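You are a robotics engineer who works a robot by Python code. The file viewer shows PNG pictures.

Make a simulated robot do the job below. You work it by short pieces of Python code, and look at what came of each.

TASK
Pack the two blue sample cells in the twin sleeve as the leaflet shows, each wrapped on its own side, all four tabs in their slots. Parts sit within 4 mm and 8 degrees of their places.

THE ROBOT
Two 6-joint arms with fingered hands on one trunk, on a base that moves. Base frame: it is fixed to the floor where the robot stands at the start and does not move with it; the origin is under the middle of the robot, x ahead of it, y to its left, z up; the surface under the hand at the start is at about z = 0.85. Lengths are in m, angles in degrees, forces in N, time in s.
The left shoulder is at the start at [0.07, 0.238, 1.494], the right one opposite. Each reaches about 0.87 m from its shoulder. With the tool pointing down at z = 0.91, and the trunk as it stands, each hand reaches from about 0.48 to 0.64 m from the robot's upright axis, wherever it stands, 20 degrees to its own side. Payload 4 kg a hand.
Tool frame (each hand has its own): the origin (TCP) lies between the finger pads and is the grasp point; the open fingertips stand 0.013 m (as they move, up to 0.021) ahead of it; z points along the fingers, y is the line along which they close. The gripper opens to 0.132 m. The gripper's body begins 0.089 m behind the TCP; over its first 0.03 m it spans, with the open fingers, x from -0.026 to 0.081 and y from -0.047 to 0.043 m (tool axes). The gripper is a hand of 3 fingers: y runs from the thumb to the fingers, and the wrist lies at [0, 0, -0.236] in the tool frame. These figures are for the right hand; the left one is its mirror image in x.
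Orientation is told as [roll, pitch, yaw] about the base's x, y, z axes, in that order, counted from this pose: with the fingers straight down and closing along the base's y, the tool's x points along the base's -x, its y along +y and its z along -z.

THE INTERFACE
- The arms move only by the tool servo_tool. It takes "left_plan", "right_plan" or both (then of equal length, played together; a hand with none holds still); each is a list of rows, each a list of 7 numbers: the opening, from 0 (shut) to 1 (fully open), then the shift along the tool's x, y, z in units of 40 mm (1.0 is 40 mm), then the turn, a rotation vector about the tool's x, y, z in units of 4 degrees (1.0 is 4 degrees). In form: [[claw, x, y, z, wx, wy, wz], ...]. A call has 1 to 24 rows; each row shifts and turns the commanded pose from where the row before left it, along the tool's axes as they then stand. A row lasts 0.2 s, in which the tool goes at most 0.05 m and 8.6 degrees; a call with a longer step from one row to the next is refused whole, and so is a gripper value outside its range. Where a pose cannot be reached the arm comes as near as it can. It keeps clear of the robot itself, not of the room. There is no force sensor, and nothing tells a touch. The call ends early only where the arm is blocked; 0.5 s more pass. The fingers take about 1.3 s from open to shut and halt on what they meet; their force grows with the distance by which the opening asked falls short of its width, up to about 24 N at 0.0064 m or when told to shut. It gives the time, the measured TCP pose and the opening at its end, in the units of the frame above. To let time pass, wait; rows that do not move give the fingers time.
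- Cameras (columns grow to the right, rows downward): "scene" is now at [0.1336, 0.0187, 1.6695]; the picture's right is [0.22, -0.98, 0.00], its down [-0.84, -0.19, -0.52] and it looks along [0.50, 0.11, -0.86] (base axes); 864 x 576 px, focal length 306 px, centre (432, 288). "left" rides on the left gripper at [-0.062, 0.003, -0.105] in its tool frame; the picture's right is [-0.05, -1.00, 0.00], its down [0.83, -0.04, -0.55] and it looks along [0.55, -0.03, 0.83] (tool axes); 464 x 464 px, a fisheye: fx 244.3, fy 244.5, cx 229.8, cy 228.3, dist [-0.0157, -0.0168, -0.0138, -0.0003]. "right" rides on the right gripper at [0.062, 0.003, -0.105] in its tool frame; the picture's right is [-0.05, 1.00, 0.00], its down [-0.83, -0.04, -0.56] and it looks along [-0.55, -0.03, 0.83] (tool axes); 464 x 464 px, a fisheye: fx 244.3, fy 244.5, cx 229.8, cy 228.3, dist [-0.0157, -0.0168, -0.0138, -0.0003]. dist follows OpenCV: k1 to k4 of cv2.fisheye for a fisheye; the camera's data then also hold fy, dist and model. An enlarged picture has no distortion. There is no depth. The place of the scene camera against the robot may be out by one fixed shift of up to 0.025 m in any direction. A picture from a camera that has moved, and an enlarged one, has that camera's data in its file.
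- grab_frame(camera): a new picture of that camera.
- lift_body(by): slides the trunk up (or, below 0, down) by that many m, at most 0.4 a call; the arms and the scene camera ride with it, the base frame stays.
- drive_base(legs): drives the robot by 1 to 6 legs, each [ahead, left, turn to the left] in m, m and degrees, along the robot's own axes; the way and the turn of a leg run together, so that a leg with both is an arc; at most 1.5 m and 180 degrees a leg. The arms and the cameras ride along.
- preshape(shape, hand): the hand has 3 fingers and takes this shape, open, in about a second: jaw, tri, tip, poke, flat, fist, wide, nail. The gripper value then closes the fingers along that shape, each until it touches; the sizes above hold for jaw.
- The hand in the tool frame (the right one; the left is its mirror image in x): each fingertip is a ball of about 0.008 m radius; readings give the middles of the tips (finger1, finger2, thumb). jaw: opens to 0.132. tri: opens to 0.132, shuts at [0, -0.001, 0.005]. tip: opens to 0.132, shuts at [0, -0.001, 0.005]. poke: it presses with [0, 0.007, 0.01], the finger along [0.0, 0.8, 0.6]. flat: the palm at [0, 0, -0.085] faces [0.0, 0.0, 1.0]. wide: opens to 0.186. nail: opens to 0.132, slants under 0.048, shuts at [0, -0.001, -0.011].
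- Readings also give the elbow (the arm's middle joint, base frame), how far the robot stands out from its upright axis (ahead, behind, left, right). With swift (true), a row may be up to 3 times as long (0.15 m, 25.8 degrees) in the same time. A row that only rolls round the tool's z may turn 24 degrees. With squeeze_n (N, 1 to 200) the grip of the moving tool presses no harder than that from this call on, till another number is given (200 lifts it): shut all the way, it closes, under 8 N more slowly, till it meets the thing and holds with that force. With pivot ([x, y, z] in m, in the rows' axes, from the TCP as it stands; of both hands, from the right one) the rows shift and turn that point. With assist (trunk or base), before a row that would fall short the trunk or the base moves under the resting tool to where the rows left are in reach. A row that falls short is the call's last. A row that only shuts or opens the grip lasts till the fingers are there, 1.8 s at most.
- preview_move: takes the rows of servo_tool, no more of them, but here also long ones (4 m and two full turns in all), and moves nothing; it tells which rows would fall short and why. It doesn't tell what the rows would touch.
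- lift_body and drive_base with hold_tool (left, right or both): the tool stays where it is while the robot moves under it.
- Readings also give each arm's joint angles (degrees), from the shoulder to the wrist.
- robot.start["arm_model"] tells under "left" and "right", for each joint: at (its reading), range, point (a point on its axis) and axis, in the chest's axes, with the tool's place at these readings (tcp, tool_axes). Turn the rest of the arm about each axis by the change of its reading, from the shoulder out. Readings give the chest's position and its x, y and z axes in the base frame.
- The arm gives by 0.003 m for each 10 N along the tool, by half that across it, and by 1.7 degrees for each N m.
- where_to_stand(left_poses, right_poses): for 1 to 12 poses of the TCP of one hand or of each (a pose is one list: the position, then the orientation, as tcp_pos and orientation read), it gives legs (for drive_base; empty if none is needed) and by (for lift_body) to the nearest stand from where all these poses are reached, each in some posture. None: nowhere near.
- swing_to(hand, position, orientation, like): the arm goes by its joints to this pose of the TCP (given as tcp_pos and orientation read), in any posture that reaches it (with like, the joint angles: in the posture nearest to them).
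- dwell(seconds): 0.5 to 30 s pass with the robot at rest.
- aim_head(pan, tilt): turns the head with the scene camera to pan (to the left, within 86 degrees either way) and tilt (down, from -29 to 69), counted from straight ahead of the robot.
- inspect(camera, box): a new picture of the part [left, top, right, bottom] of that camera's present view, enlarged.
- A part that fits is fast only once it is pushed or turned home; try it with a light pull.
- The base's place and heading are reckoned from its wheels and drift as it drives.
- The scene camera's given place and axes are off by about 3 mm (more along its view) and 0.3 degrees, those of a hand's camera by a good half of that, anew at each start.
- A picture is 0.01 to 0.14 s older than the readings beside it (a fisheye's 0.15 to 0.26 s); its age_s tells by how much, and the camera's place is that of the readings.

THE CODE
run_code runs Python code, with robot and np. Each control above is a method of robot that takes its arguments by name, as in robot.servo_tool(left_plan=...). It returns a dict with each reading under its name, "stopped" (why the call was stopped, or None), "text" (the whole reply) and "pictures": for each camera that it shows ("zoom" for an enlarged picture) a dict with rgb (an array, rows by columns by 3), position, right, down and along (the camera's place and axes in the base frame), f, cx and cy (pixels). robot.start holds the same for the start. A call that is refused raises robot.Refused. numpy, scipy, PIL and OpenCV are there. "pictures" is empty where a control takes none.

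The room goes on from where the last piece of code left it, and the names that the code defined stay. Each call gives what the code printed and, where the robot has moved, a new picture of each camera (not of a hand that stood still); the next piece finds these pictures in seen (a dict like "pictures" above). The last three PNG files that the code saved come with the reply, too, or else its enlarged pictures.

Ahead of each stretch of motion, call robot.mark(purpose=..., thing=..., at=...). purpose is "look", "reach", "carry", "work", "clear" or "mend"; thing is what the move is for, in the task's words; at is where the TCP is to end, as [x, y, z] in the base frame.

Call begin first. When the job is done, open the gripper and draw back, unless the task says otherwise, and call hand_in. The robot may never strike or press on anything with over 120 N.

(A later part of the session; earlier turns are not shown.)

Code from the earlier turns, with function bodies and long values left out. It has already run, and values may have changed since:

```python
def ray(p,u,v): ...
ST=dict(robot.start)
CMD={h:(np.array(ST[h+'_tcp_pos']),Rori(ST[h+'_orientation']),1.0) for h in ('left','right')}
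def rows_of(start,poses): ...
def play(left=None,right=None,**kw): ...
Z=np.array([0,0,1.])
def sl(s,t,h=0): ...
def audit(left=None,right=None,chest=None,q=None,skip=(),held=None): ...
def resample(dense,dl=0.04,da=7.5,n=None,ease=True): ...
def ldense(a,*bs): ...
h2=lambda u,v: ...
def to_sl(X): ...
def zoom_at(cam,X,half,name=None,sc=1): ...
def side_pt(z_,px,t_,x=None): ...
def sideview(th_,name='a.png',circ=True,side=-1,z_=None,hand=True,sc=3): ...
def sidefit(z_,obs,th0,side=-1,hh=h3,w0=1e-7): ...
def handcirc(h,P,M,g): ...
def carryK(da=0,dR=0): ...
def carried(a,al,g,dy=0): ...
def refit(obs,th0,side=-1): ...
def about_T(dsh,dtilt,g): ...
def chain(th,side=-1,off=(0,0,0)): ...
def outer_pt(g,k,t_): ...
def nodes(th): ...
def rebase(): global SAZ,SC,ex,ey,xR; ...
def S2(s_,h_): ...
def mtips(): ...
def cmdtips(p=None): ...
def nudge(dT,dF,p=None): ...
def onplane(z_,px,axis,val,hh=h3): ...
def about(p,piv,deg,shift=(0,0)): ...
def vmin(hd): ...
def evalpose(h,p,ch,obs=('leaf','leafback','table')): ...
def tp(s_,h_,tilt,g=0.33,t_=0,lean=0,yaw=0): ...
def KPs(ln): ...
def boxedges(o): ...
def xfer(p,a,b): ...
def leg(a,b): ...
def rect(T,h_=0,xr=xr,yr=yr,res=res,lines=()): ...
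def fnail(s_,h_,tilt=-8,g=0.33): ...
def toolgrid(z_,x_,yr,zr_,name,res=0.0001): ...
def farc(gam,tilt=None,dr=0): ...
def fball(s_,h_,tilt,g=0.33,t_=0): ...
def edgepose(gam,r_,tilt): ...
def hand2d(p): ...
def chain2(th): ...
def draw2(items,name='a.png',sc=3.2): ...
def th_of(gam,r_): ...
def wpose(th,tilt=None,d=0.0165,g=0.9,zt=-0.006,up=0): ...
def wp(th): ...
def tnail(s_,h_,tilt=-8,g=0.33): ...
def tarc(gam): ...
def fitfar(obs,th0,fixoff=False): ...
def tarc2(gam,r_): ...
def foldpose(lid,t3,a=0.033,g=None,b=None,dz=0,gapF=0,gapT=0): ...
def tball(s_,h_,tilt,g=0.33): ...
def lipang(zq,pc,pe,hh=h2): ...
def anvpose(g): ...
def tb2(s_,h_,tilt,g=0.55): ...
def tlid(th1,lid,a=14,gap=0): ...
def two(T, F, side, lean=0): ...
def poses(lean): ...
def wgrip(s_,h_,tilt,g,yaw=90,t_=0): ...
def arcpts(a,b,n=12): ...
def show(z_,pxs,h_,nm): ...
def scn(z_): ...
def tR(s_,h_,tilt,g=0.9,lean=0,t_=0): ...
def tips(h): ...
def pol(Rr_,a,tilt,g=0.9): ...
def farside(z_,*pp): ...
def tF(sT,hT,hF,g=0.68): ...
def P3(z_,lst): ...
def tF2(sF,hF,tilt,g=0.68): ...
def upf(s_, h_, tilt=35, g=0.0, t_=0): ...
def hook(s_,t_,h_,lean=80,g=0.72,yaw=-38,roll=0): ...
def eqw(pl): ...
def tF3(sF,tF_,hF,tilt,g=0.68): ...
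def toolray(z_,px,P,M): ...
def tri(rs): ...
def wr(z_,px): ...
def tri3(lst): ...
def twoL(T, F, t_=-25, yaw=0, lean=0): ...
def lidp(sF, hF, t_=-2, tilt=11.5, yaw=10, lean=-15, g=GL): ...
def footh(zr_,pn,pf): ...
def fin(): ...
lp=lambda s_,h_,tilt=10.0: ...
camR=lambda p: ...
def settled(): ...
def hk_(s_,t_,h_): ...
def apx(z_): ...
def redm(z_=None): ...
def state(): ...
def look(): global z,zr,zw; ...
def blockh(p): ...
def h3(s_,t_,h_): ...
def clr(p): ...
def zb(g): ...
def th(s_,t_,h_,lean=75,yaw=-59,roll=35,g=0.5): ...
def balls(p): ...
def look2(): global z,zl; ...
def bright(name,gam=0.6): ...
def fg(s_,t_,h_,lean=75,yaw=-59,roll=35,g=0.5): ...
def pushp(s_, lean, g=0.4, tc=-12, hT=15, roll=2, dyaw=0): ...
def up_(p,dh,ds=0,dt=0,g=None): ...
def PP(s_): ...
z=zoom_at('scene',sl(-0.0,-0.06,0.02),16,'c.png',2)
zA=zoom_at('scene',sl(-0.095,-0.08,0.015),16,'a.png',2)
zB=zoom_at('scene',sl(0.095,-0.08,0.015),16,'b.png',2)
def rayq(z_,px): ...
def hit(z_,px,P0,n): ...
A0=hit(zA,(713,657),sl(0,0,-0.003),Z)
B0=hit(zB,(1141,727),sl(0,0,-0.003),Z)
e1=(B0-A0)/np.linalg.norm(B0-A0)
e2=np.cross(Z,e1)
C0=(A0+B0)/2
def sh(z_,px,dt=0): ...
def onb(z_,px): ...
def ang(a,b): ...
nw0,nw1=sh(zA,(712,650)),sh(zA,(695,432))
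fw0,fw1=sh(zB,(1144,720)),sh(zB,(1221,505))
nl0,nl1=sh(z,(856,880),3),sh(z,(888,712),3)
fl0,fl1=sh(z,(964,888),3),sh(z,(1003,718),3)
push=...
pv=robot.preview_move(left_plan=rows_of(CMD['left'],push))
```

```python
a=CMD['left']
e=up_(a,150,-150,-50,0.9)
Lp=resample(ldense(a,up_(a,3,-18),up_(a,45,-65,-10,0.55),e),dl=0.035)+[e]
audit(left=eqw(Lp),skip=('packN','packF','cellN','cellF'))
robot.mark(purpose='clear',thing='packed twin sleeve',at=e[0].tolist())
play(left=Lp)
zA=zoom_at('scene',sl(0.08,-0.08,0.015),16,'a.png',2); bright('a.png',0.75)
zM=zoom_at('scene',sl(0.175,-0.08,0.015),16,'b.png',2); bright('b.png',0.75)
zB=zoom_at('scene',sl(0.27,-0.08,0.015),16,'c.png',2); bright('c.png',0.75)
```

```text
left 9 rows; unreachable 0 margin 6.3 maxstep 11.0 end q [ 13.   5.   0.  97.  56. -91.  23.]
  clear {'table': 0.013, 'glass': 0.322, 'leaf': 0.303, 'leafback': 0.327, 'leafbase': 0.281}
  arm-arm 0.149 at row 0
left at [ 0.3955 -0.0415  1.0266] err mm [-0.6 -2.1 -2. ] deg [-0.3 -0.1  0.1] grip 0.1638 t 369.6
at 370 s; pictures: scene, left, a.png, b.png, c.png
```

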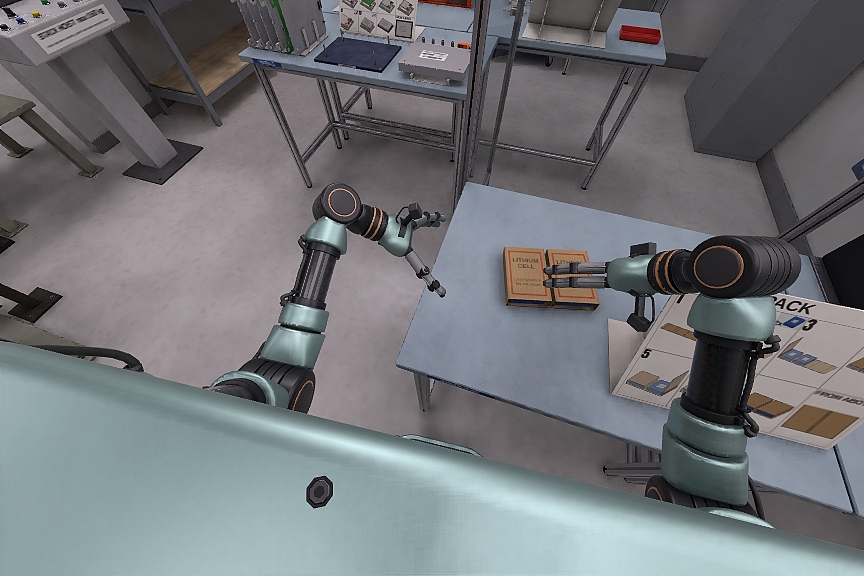

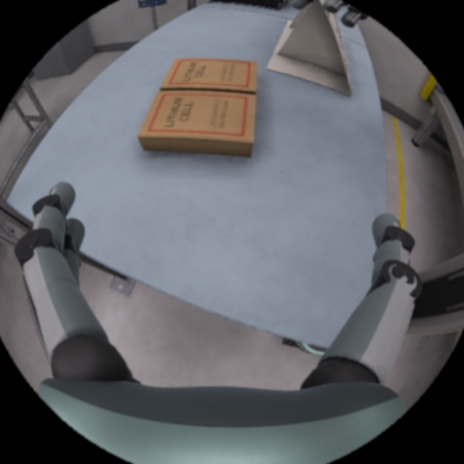

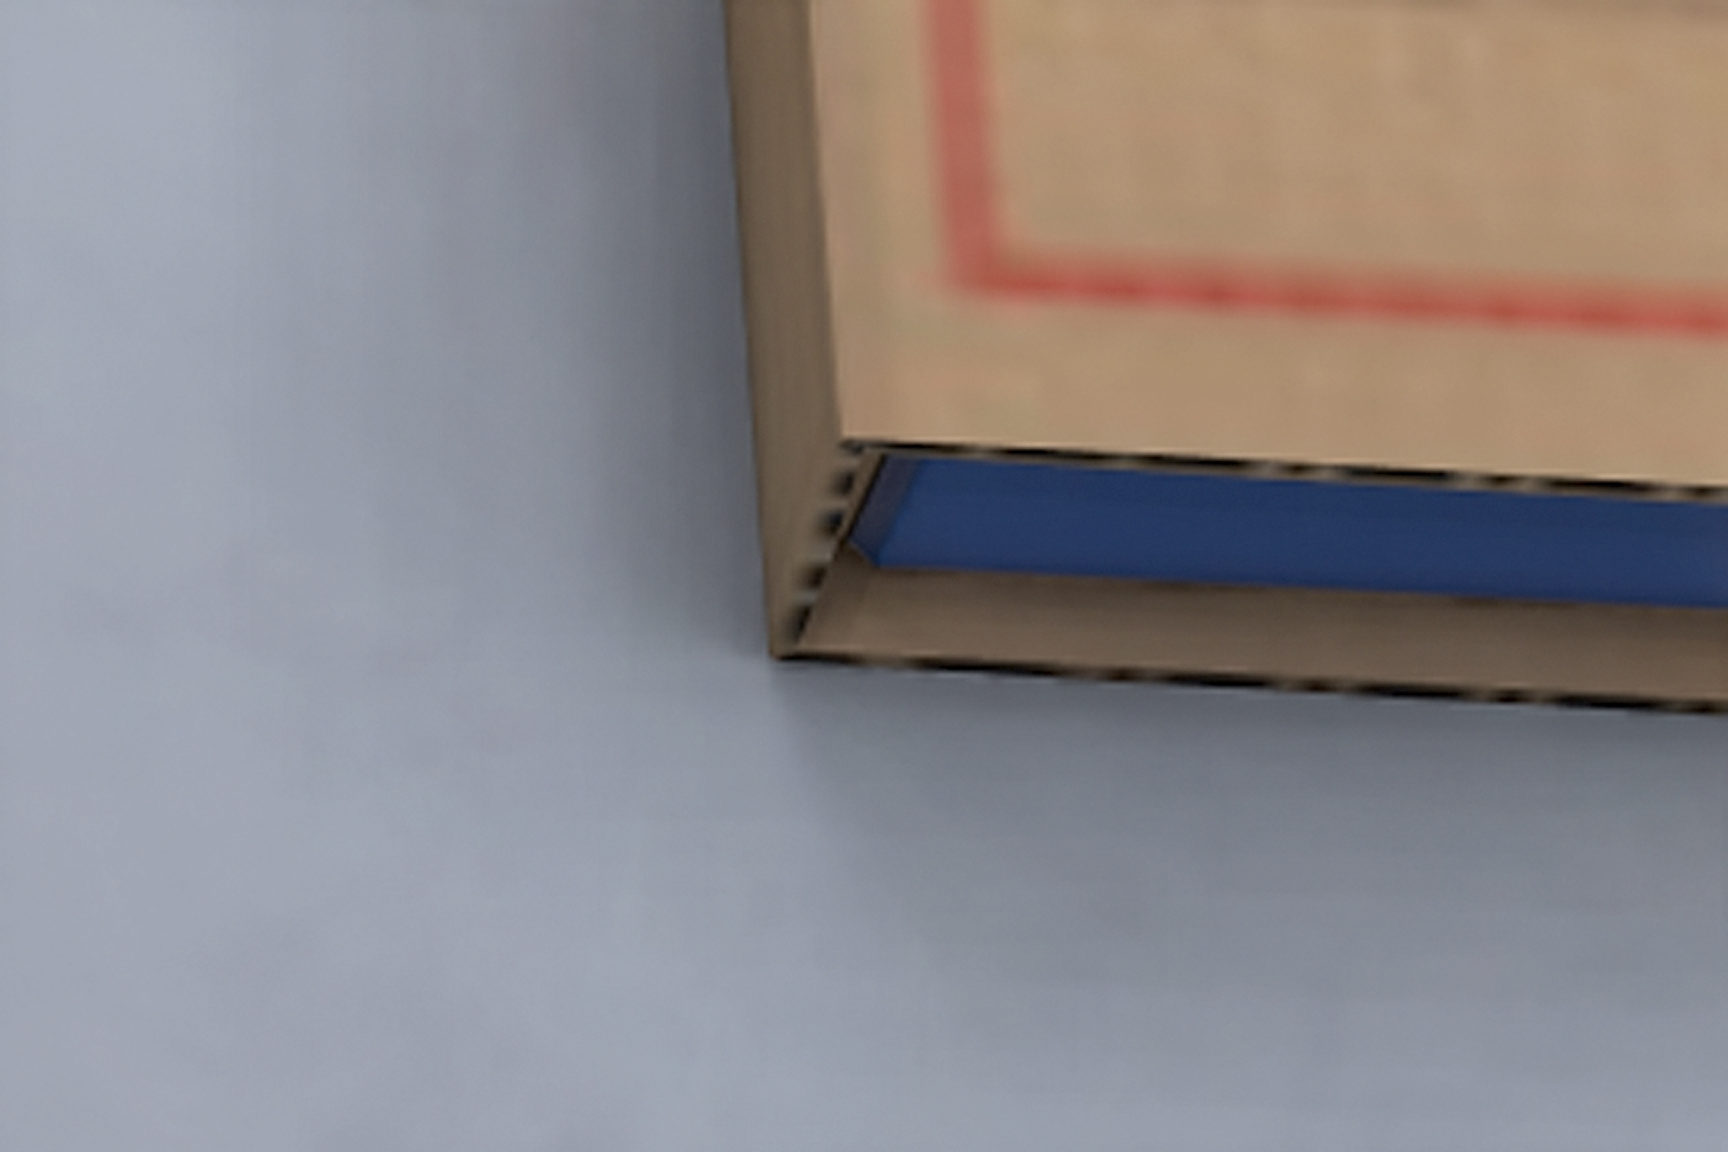

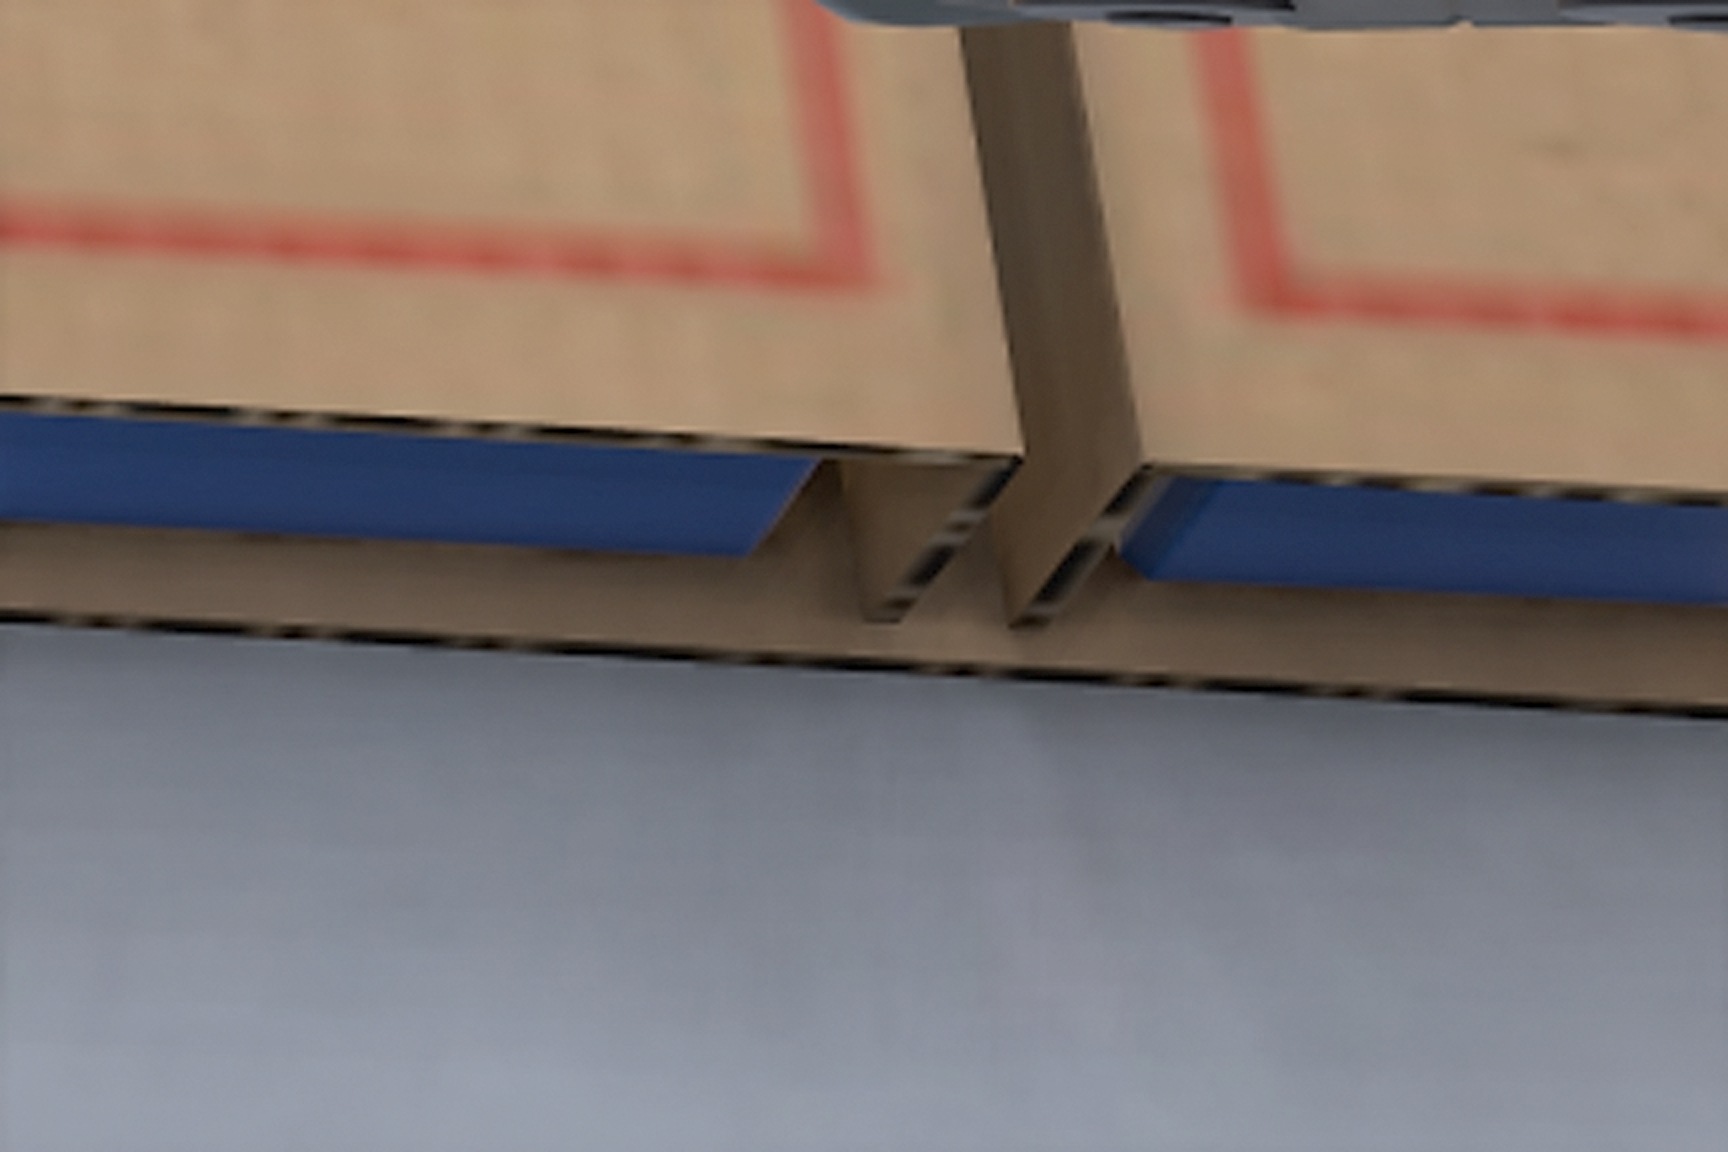

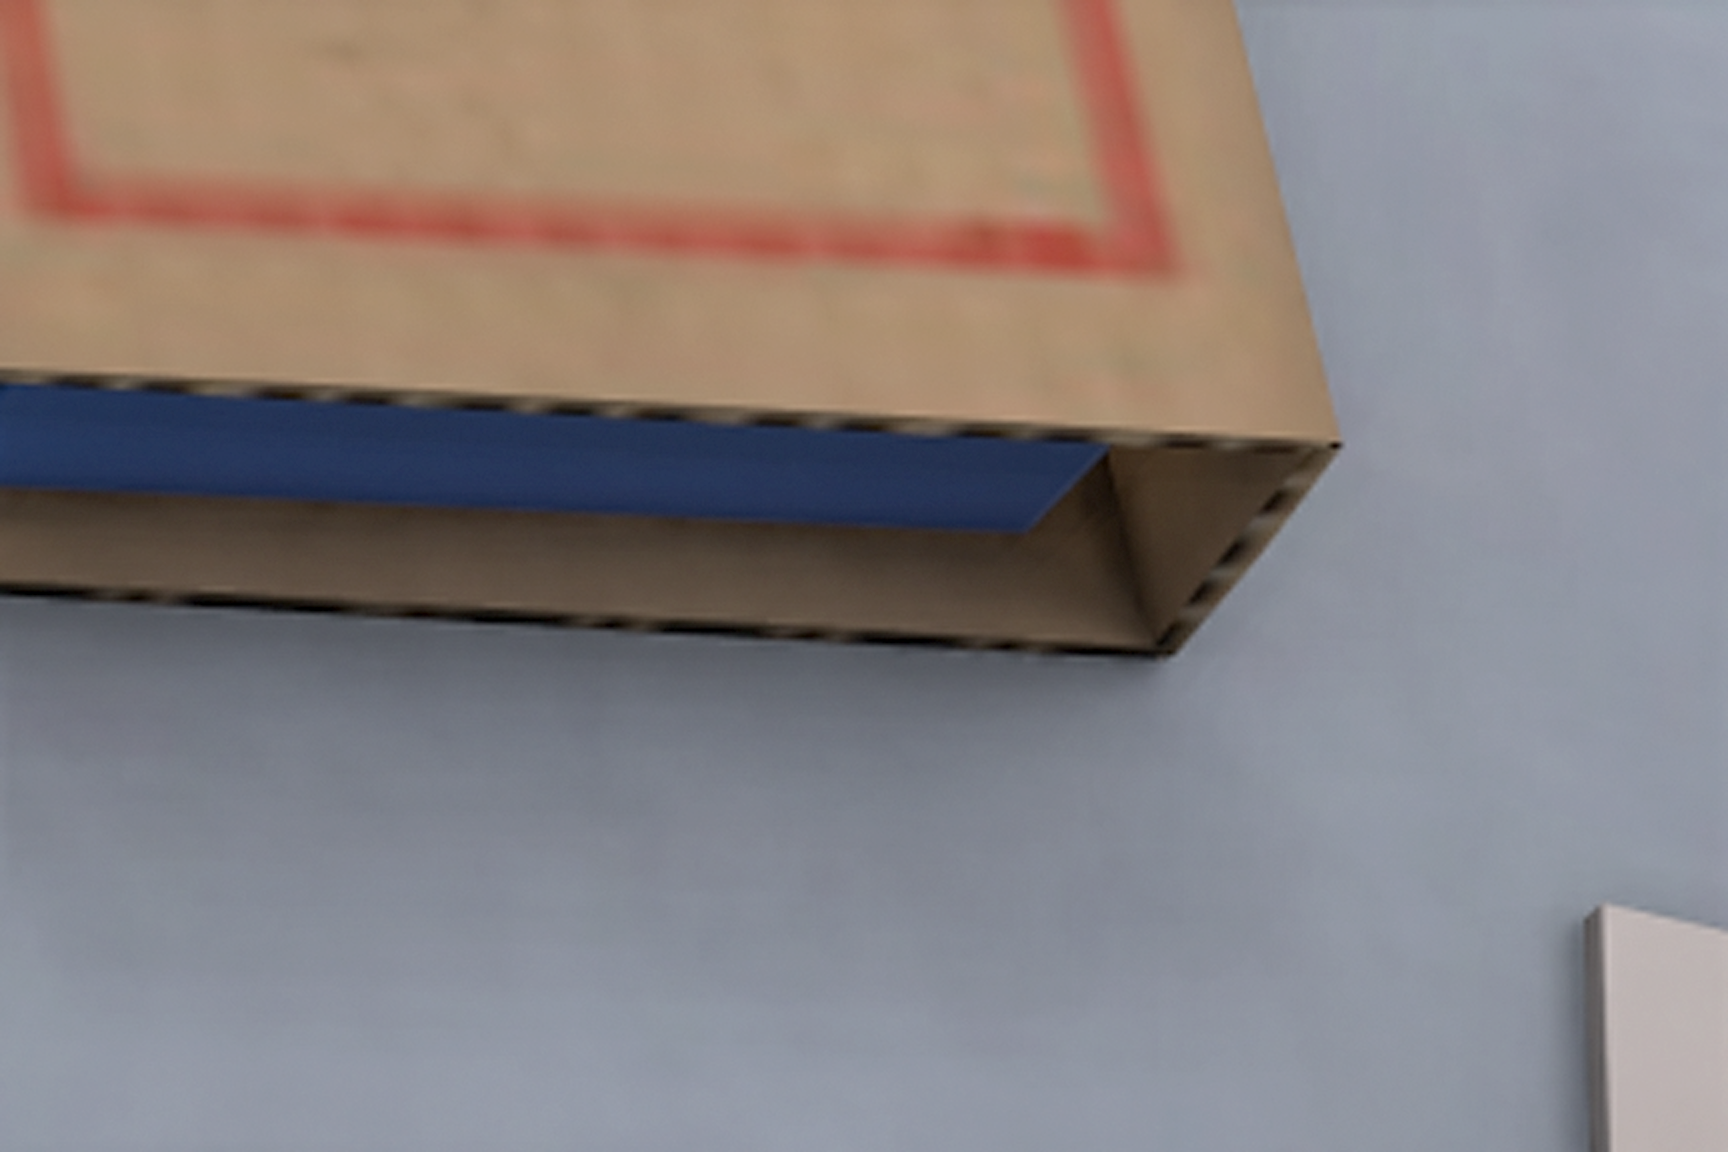

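```python
A0=hit(zA,(772,660),sl(0,0,-0.003),Z); B0=hit(zB,(1170,659),sl(0,0,-0.003),Z)
e1=(B0-A0)/np.linalg.norm(B0-A0); e2=np.cross(Z,e1); C0=(A0+B0)/2
print('len',np.linalg.norm(B0-A0),'az',np.degrees(np.arctan2(e1[1],e1[0])),'centre',C0+e2*0.082,'off mm',np.linalg.norm((C0+e2*0.082)[:2]-[0.5892,0.1758])*1000)
nw0,nw1=sh(zA,(772,653)),sh(zA,(840,437)); fw0,fw1=sh(zB,(1177,652)),sh(zB,(1341,439))
print('near wall',nw0.round(1),nw1.round(1),ang(nw0,nw1),'far wall',fw0.round(1),fw1.round(1),ang(fw0,fw1))
nl0,nl1=sh(zM,(900,624),3),sh(zM,(1020,462),3); fl0,fl1=sh(zM,(1008,629),3),sh(zM,(1138,467),3)
print('near lip',nl0.round(1),nl1.round(1),ang(nl0,nl1),'far lip',fl0.round(1),fl1.round(1),ang(fl0,fl1))
print('lid edges',sh(zM,(1024,454)).round(1),sh(zM,(1143,460)).round(1))
print('near cell',onb(zA,(880,566)),onb(zM,(750,557)),'far cell',onb(zM,(1150,580)),onb(zB,(1030,533)))
zoom_at('right',sl(0.175,0,0.02),75,'a.png',2); bright('a.png',0.7)
zoom_at('right',sl(0.175,-0.045,0.0),30,'b.png',2); bright('b.png',0.5)
zoom_at('right',sl(0.175,0.045,0.0),30,'c.png',2); bright('c.png',0.5)
print(to_sl(ST['right_tcp_pos']),ST['right_grip_width'],to_sl(ST['left_tcp_pos']),ST['left_grip_width'])
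```

```text
len 0.2262295498786457 az 38.130443745533 centre [0.5813 0.1789 0.8494] off mm 8.494890679231053
near wall [-113.4   -1.8] [-115.4   33.9] -3.3 far wall [113.1  -1.8] [109.6  34. ] -5.7
near lip [-5.5 -0.5] [-5.  26.9] 1.1 far lip [ 3.  -0.3] [ 4.  27.1] 2.1
lid edges [-7.3 33.4] [ 1.8 33.5]
near cell [-104.5    7.6] [-17.1   8.1] far cell [15.   8.1] [102.6   9.2]
[ 160.9399 -131.6238  220.9273] 0.1251 [-100.8846  -59.9074  174.2273] 0.1638
at 370 s; pictures: a.png, b.png, c.png
```

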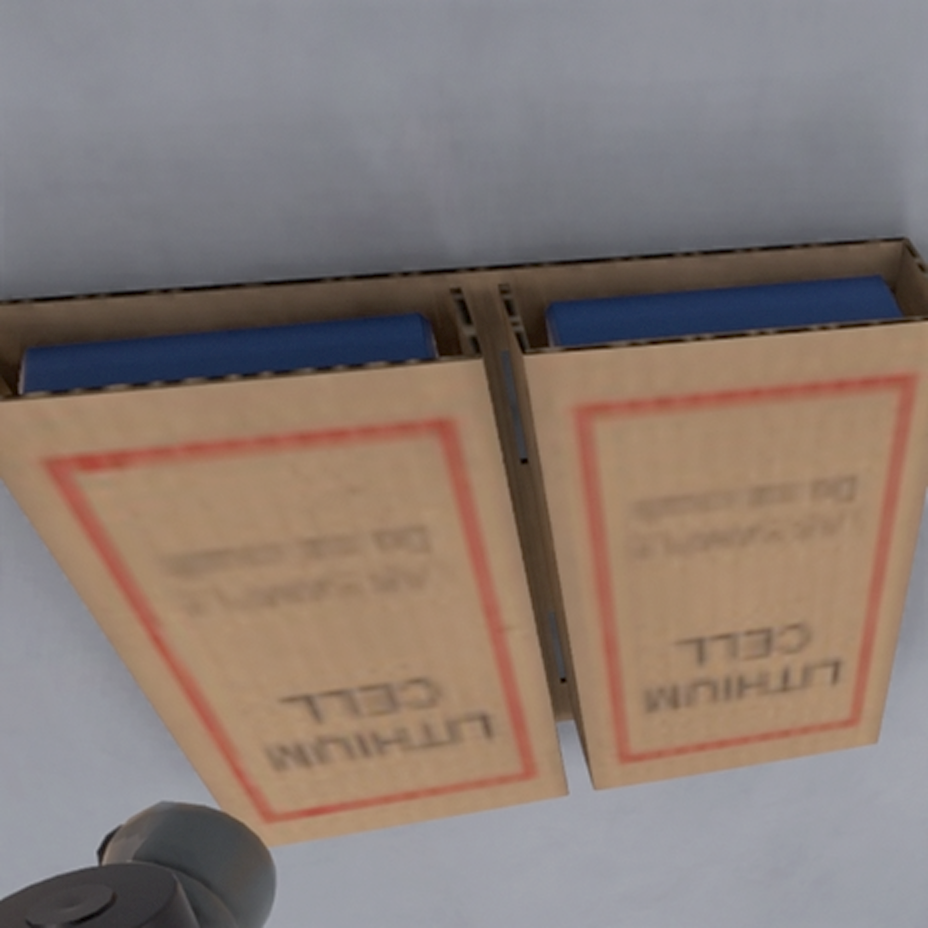

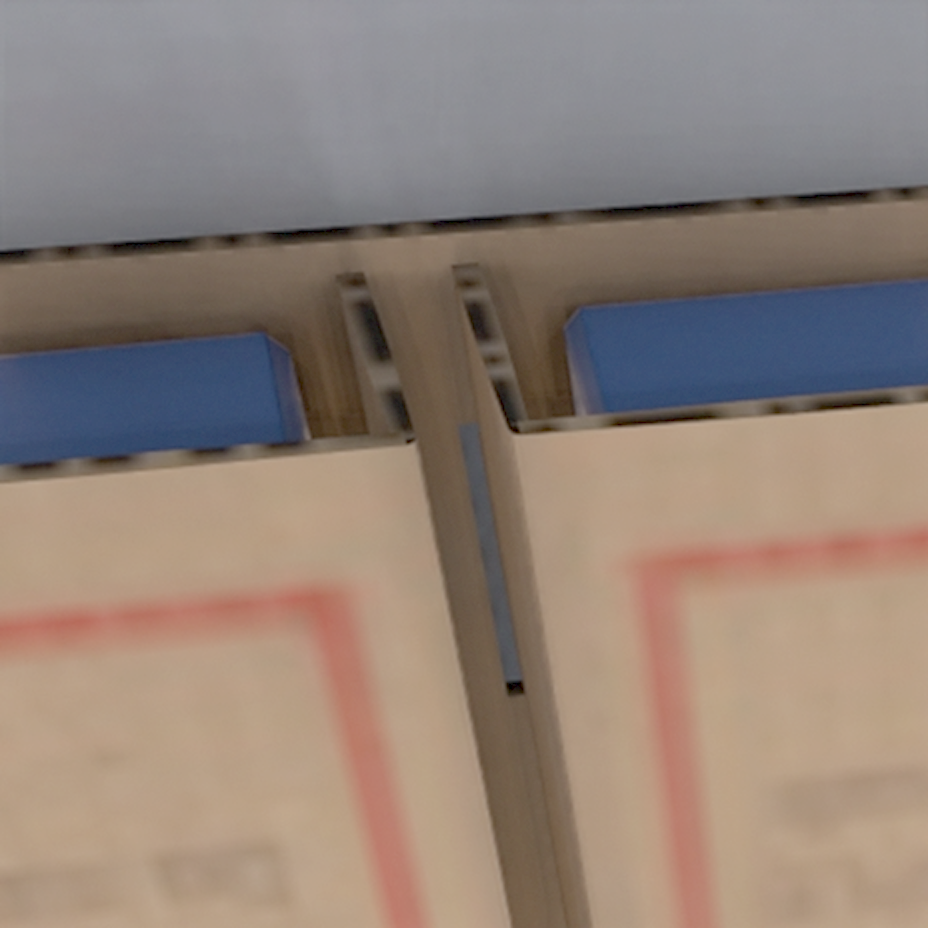

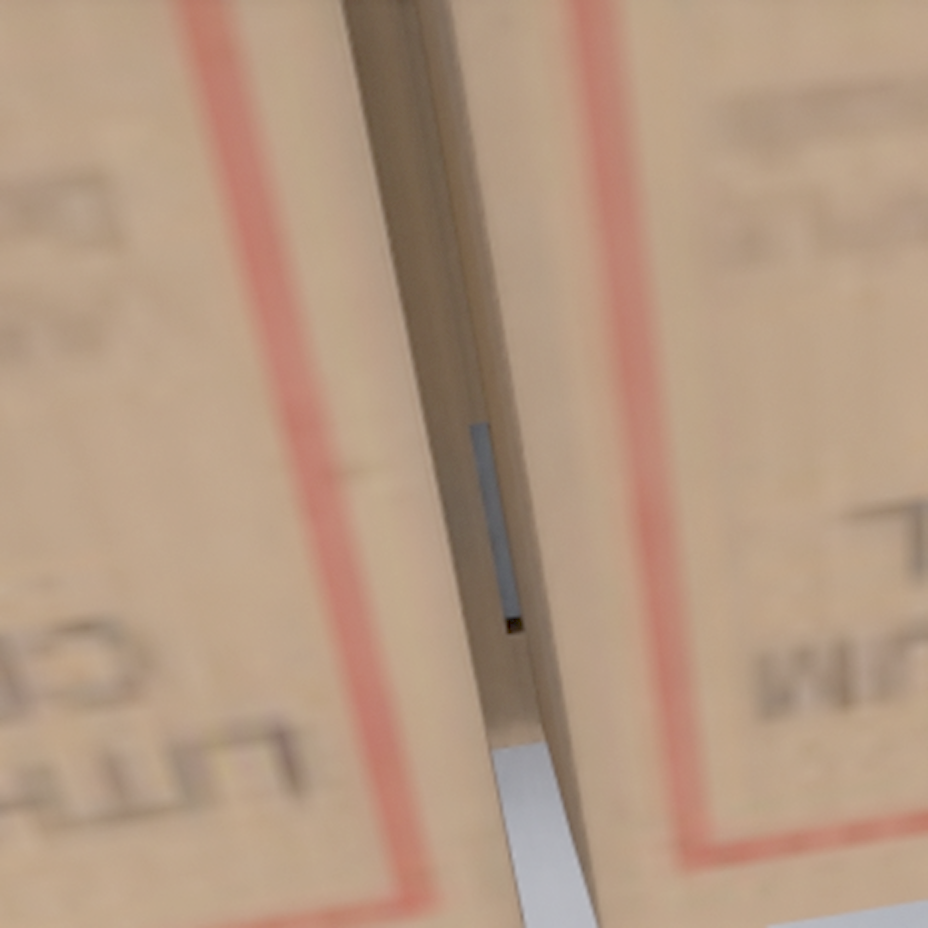

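Request:
hand_in()

```text
Handed in.
```

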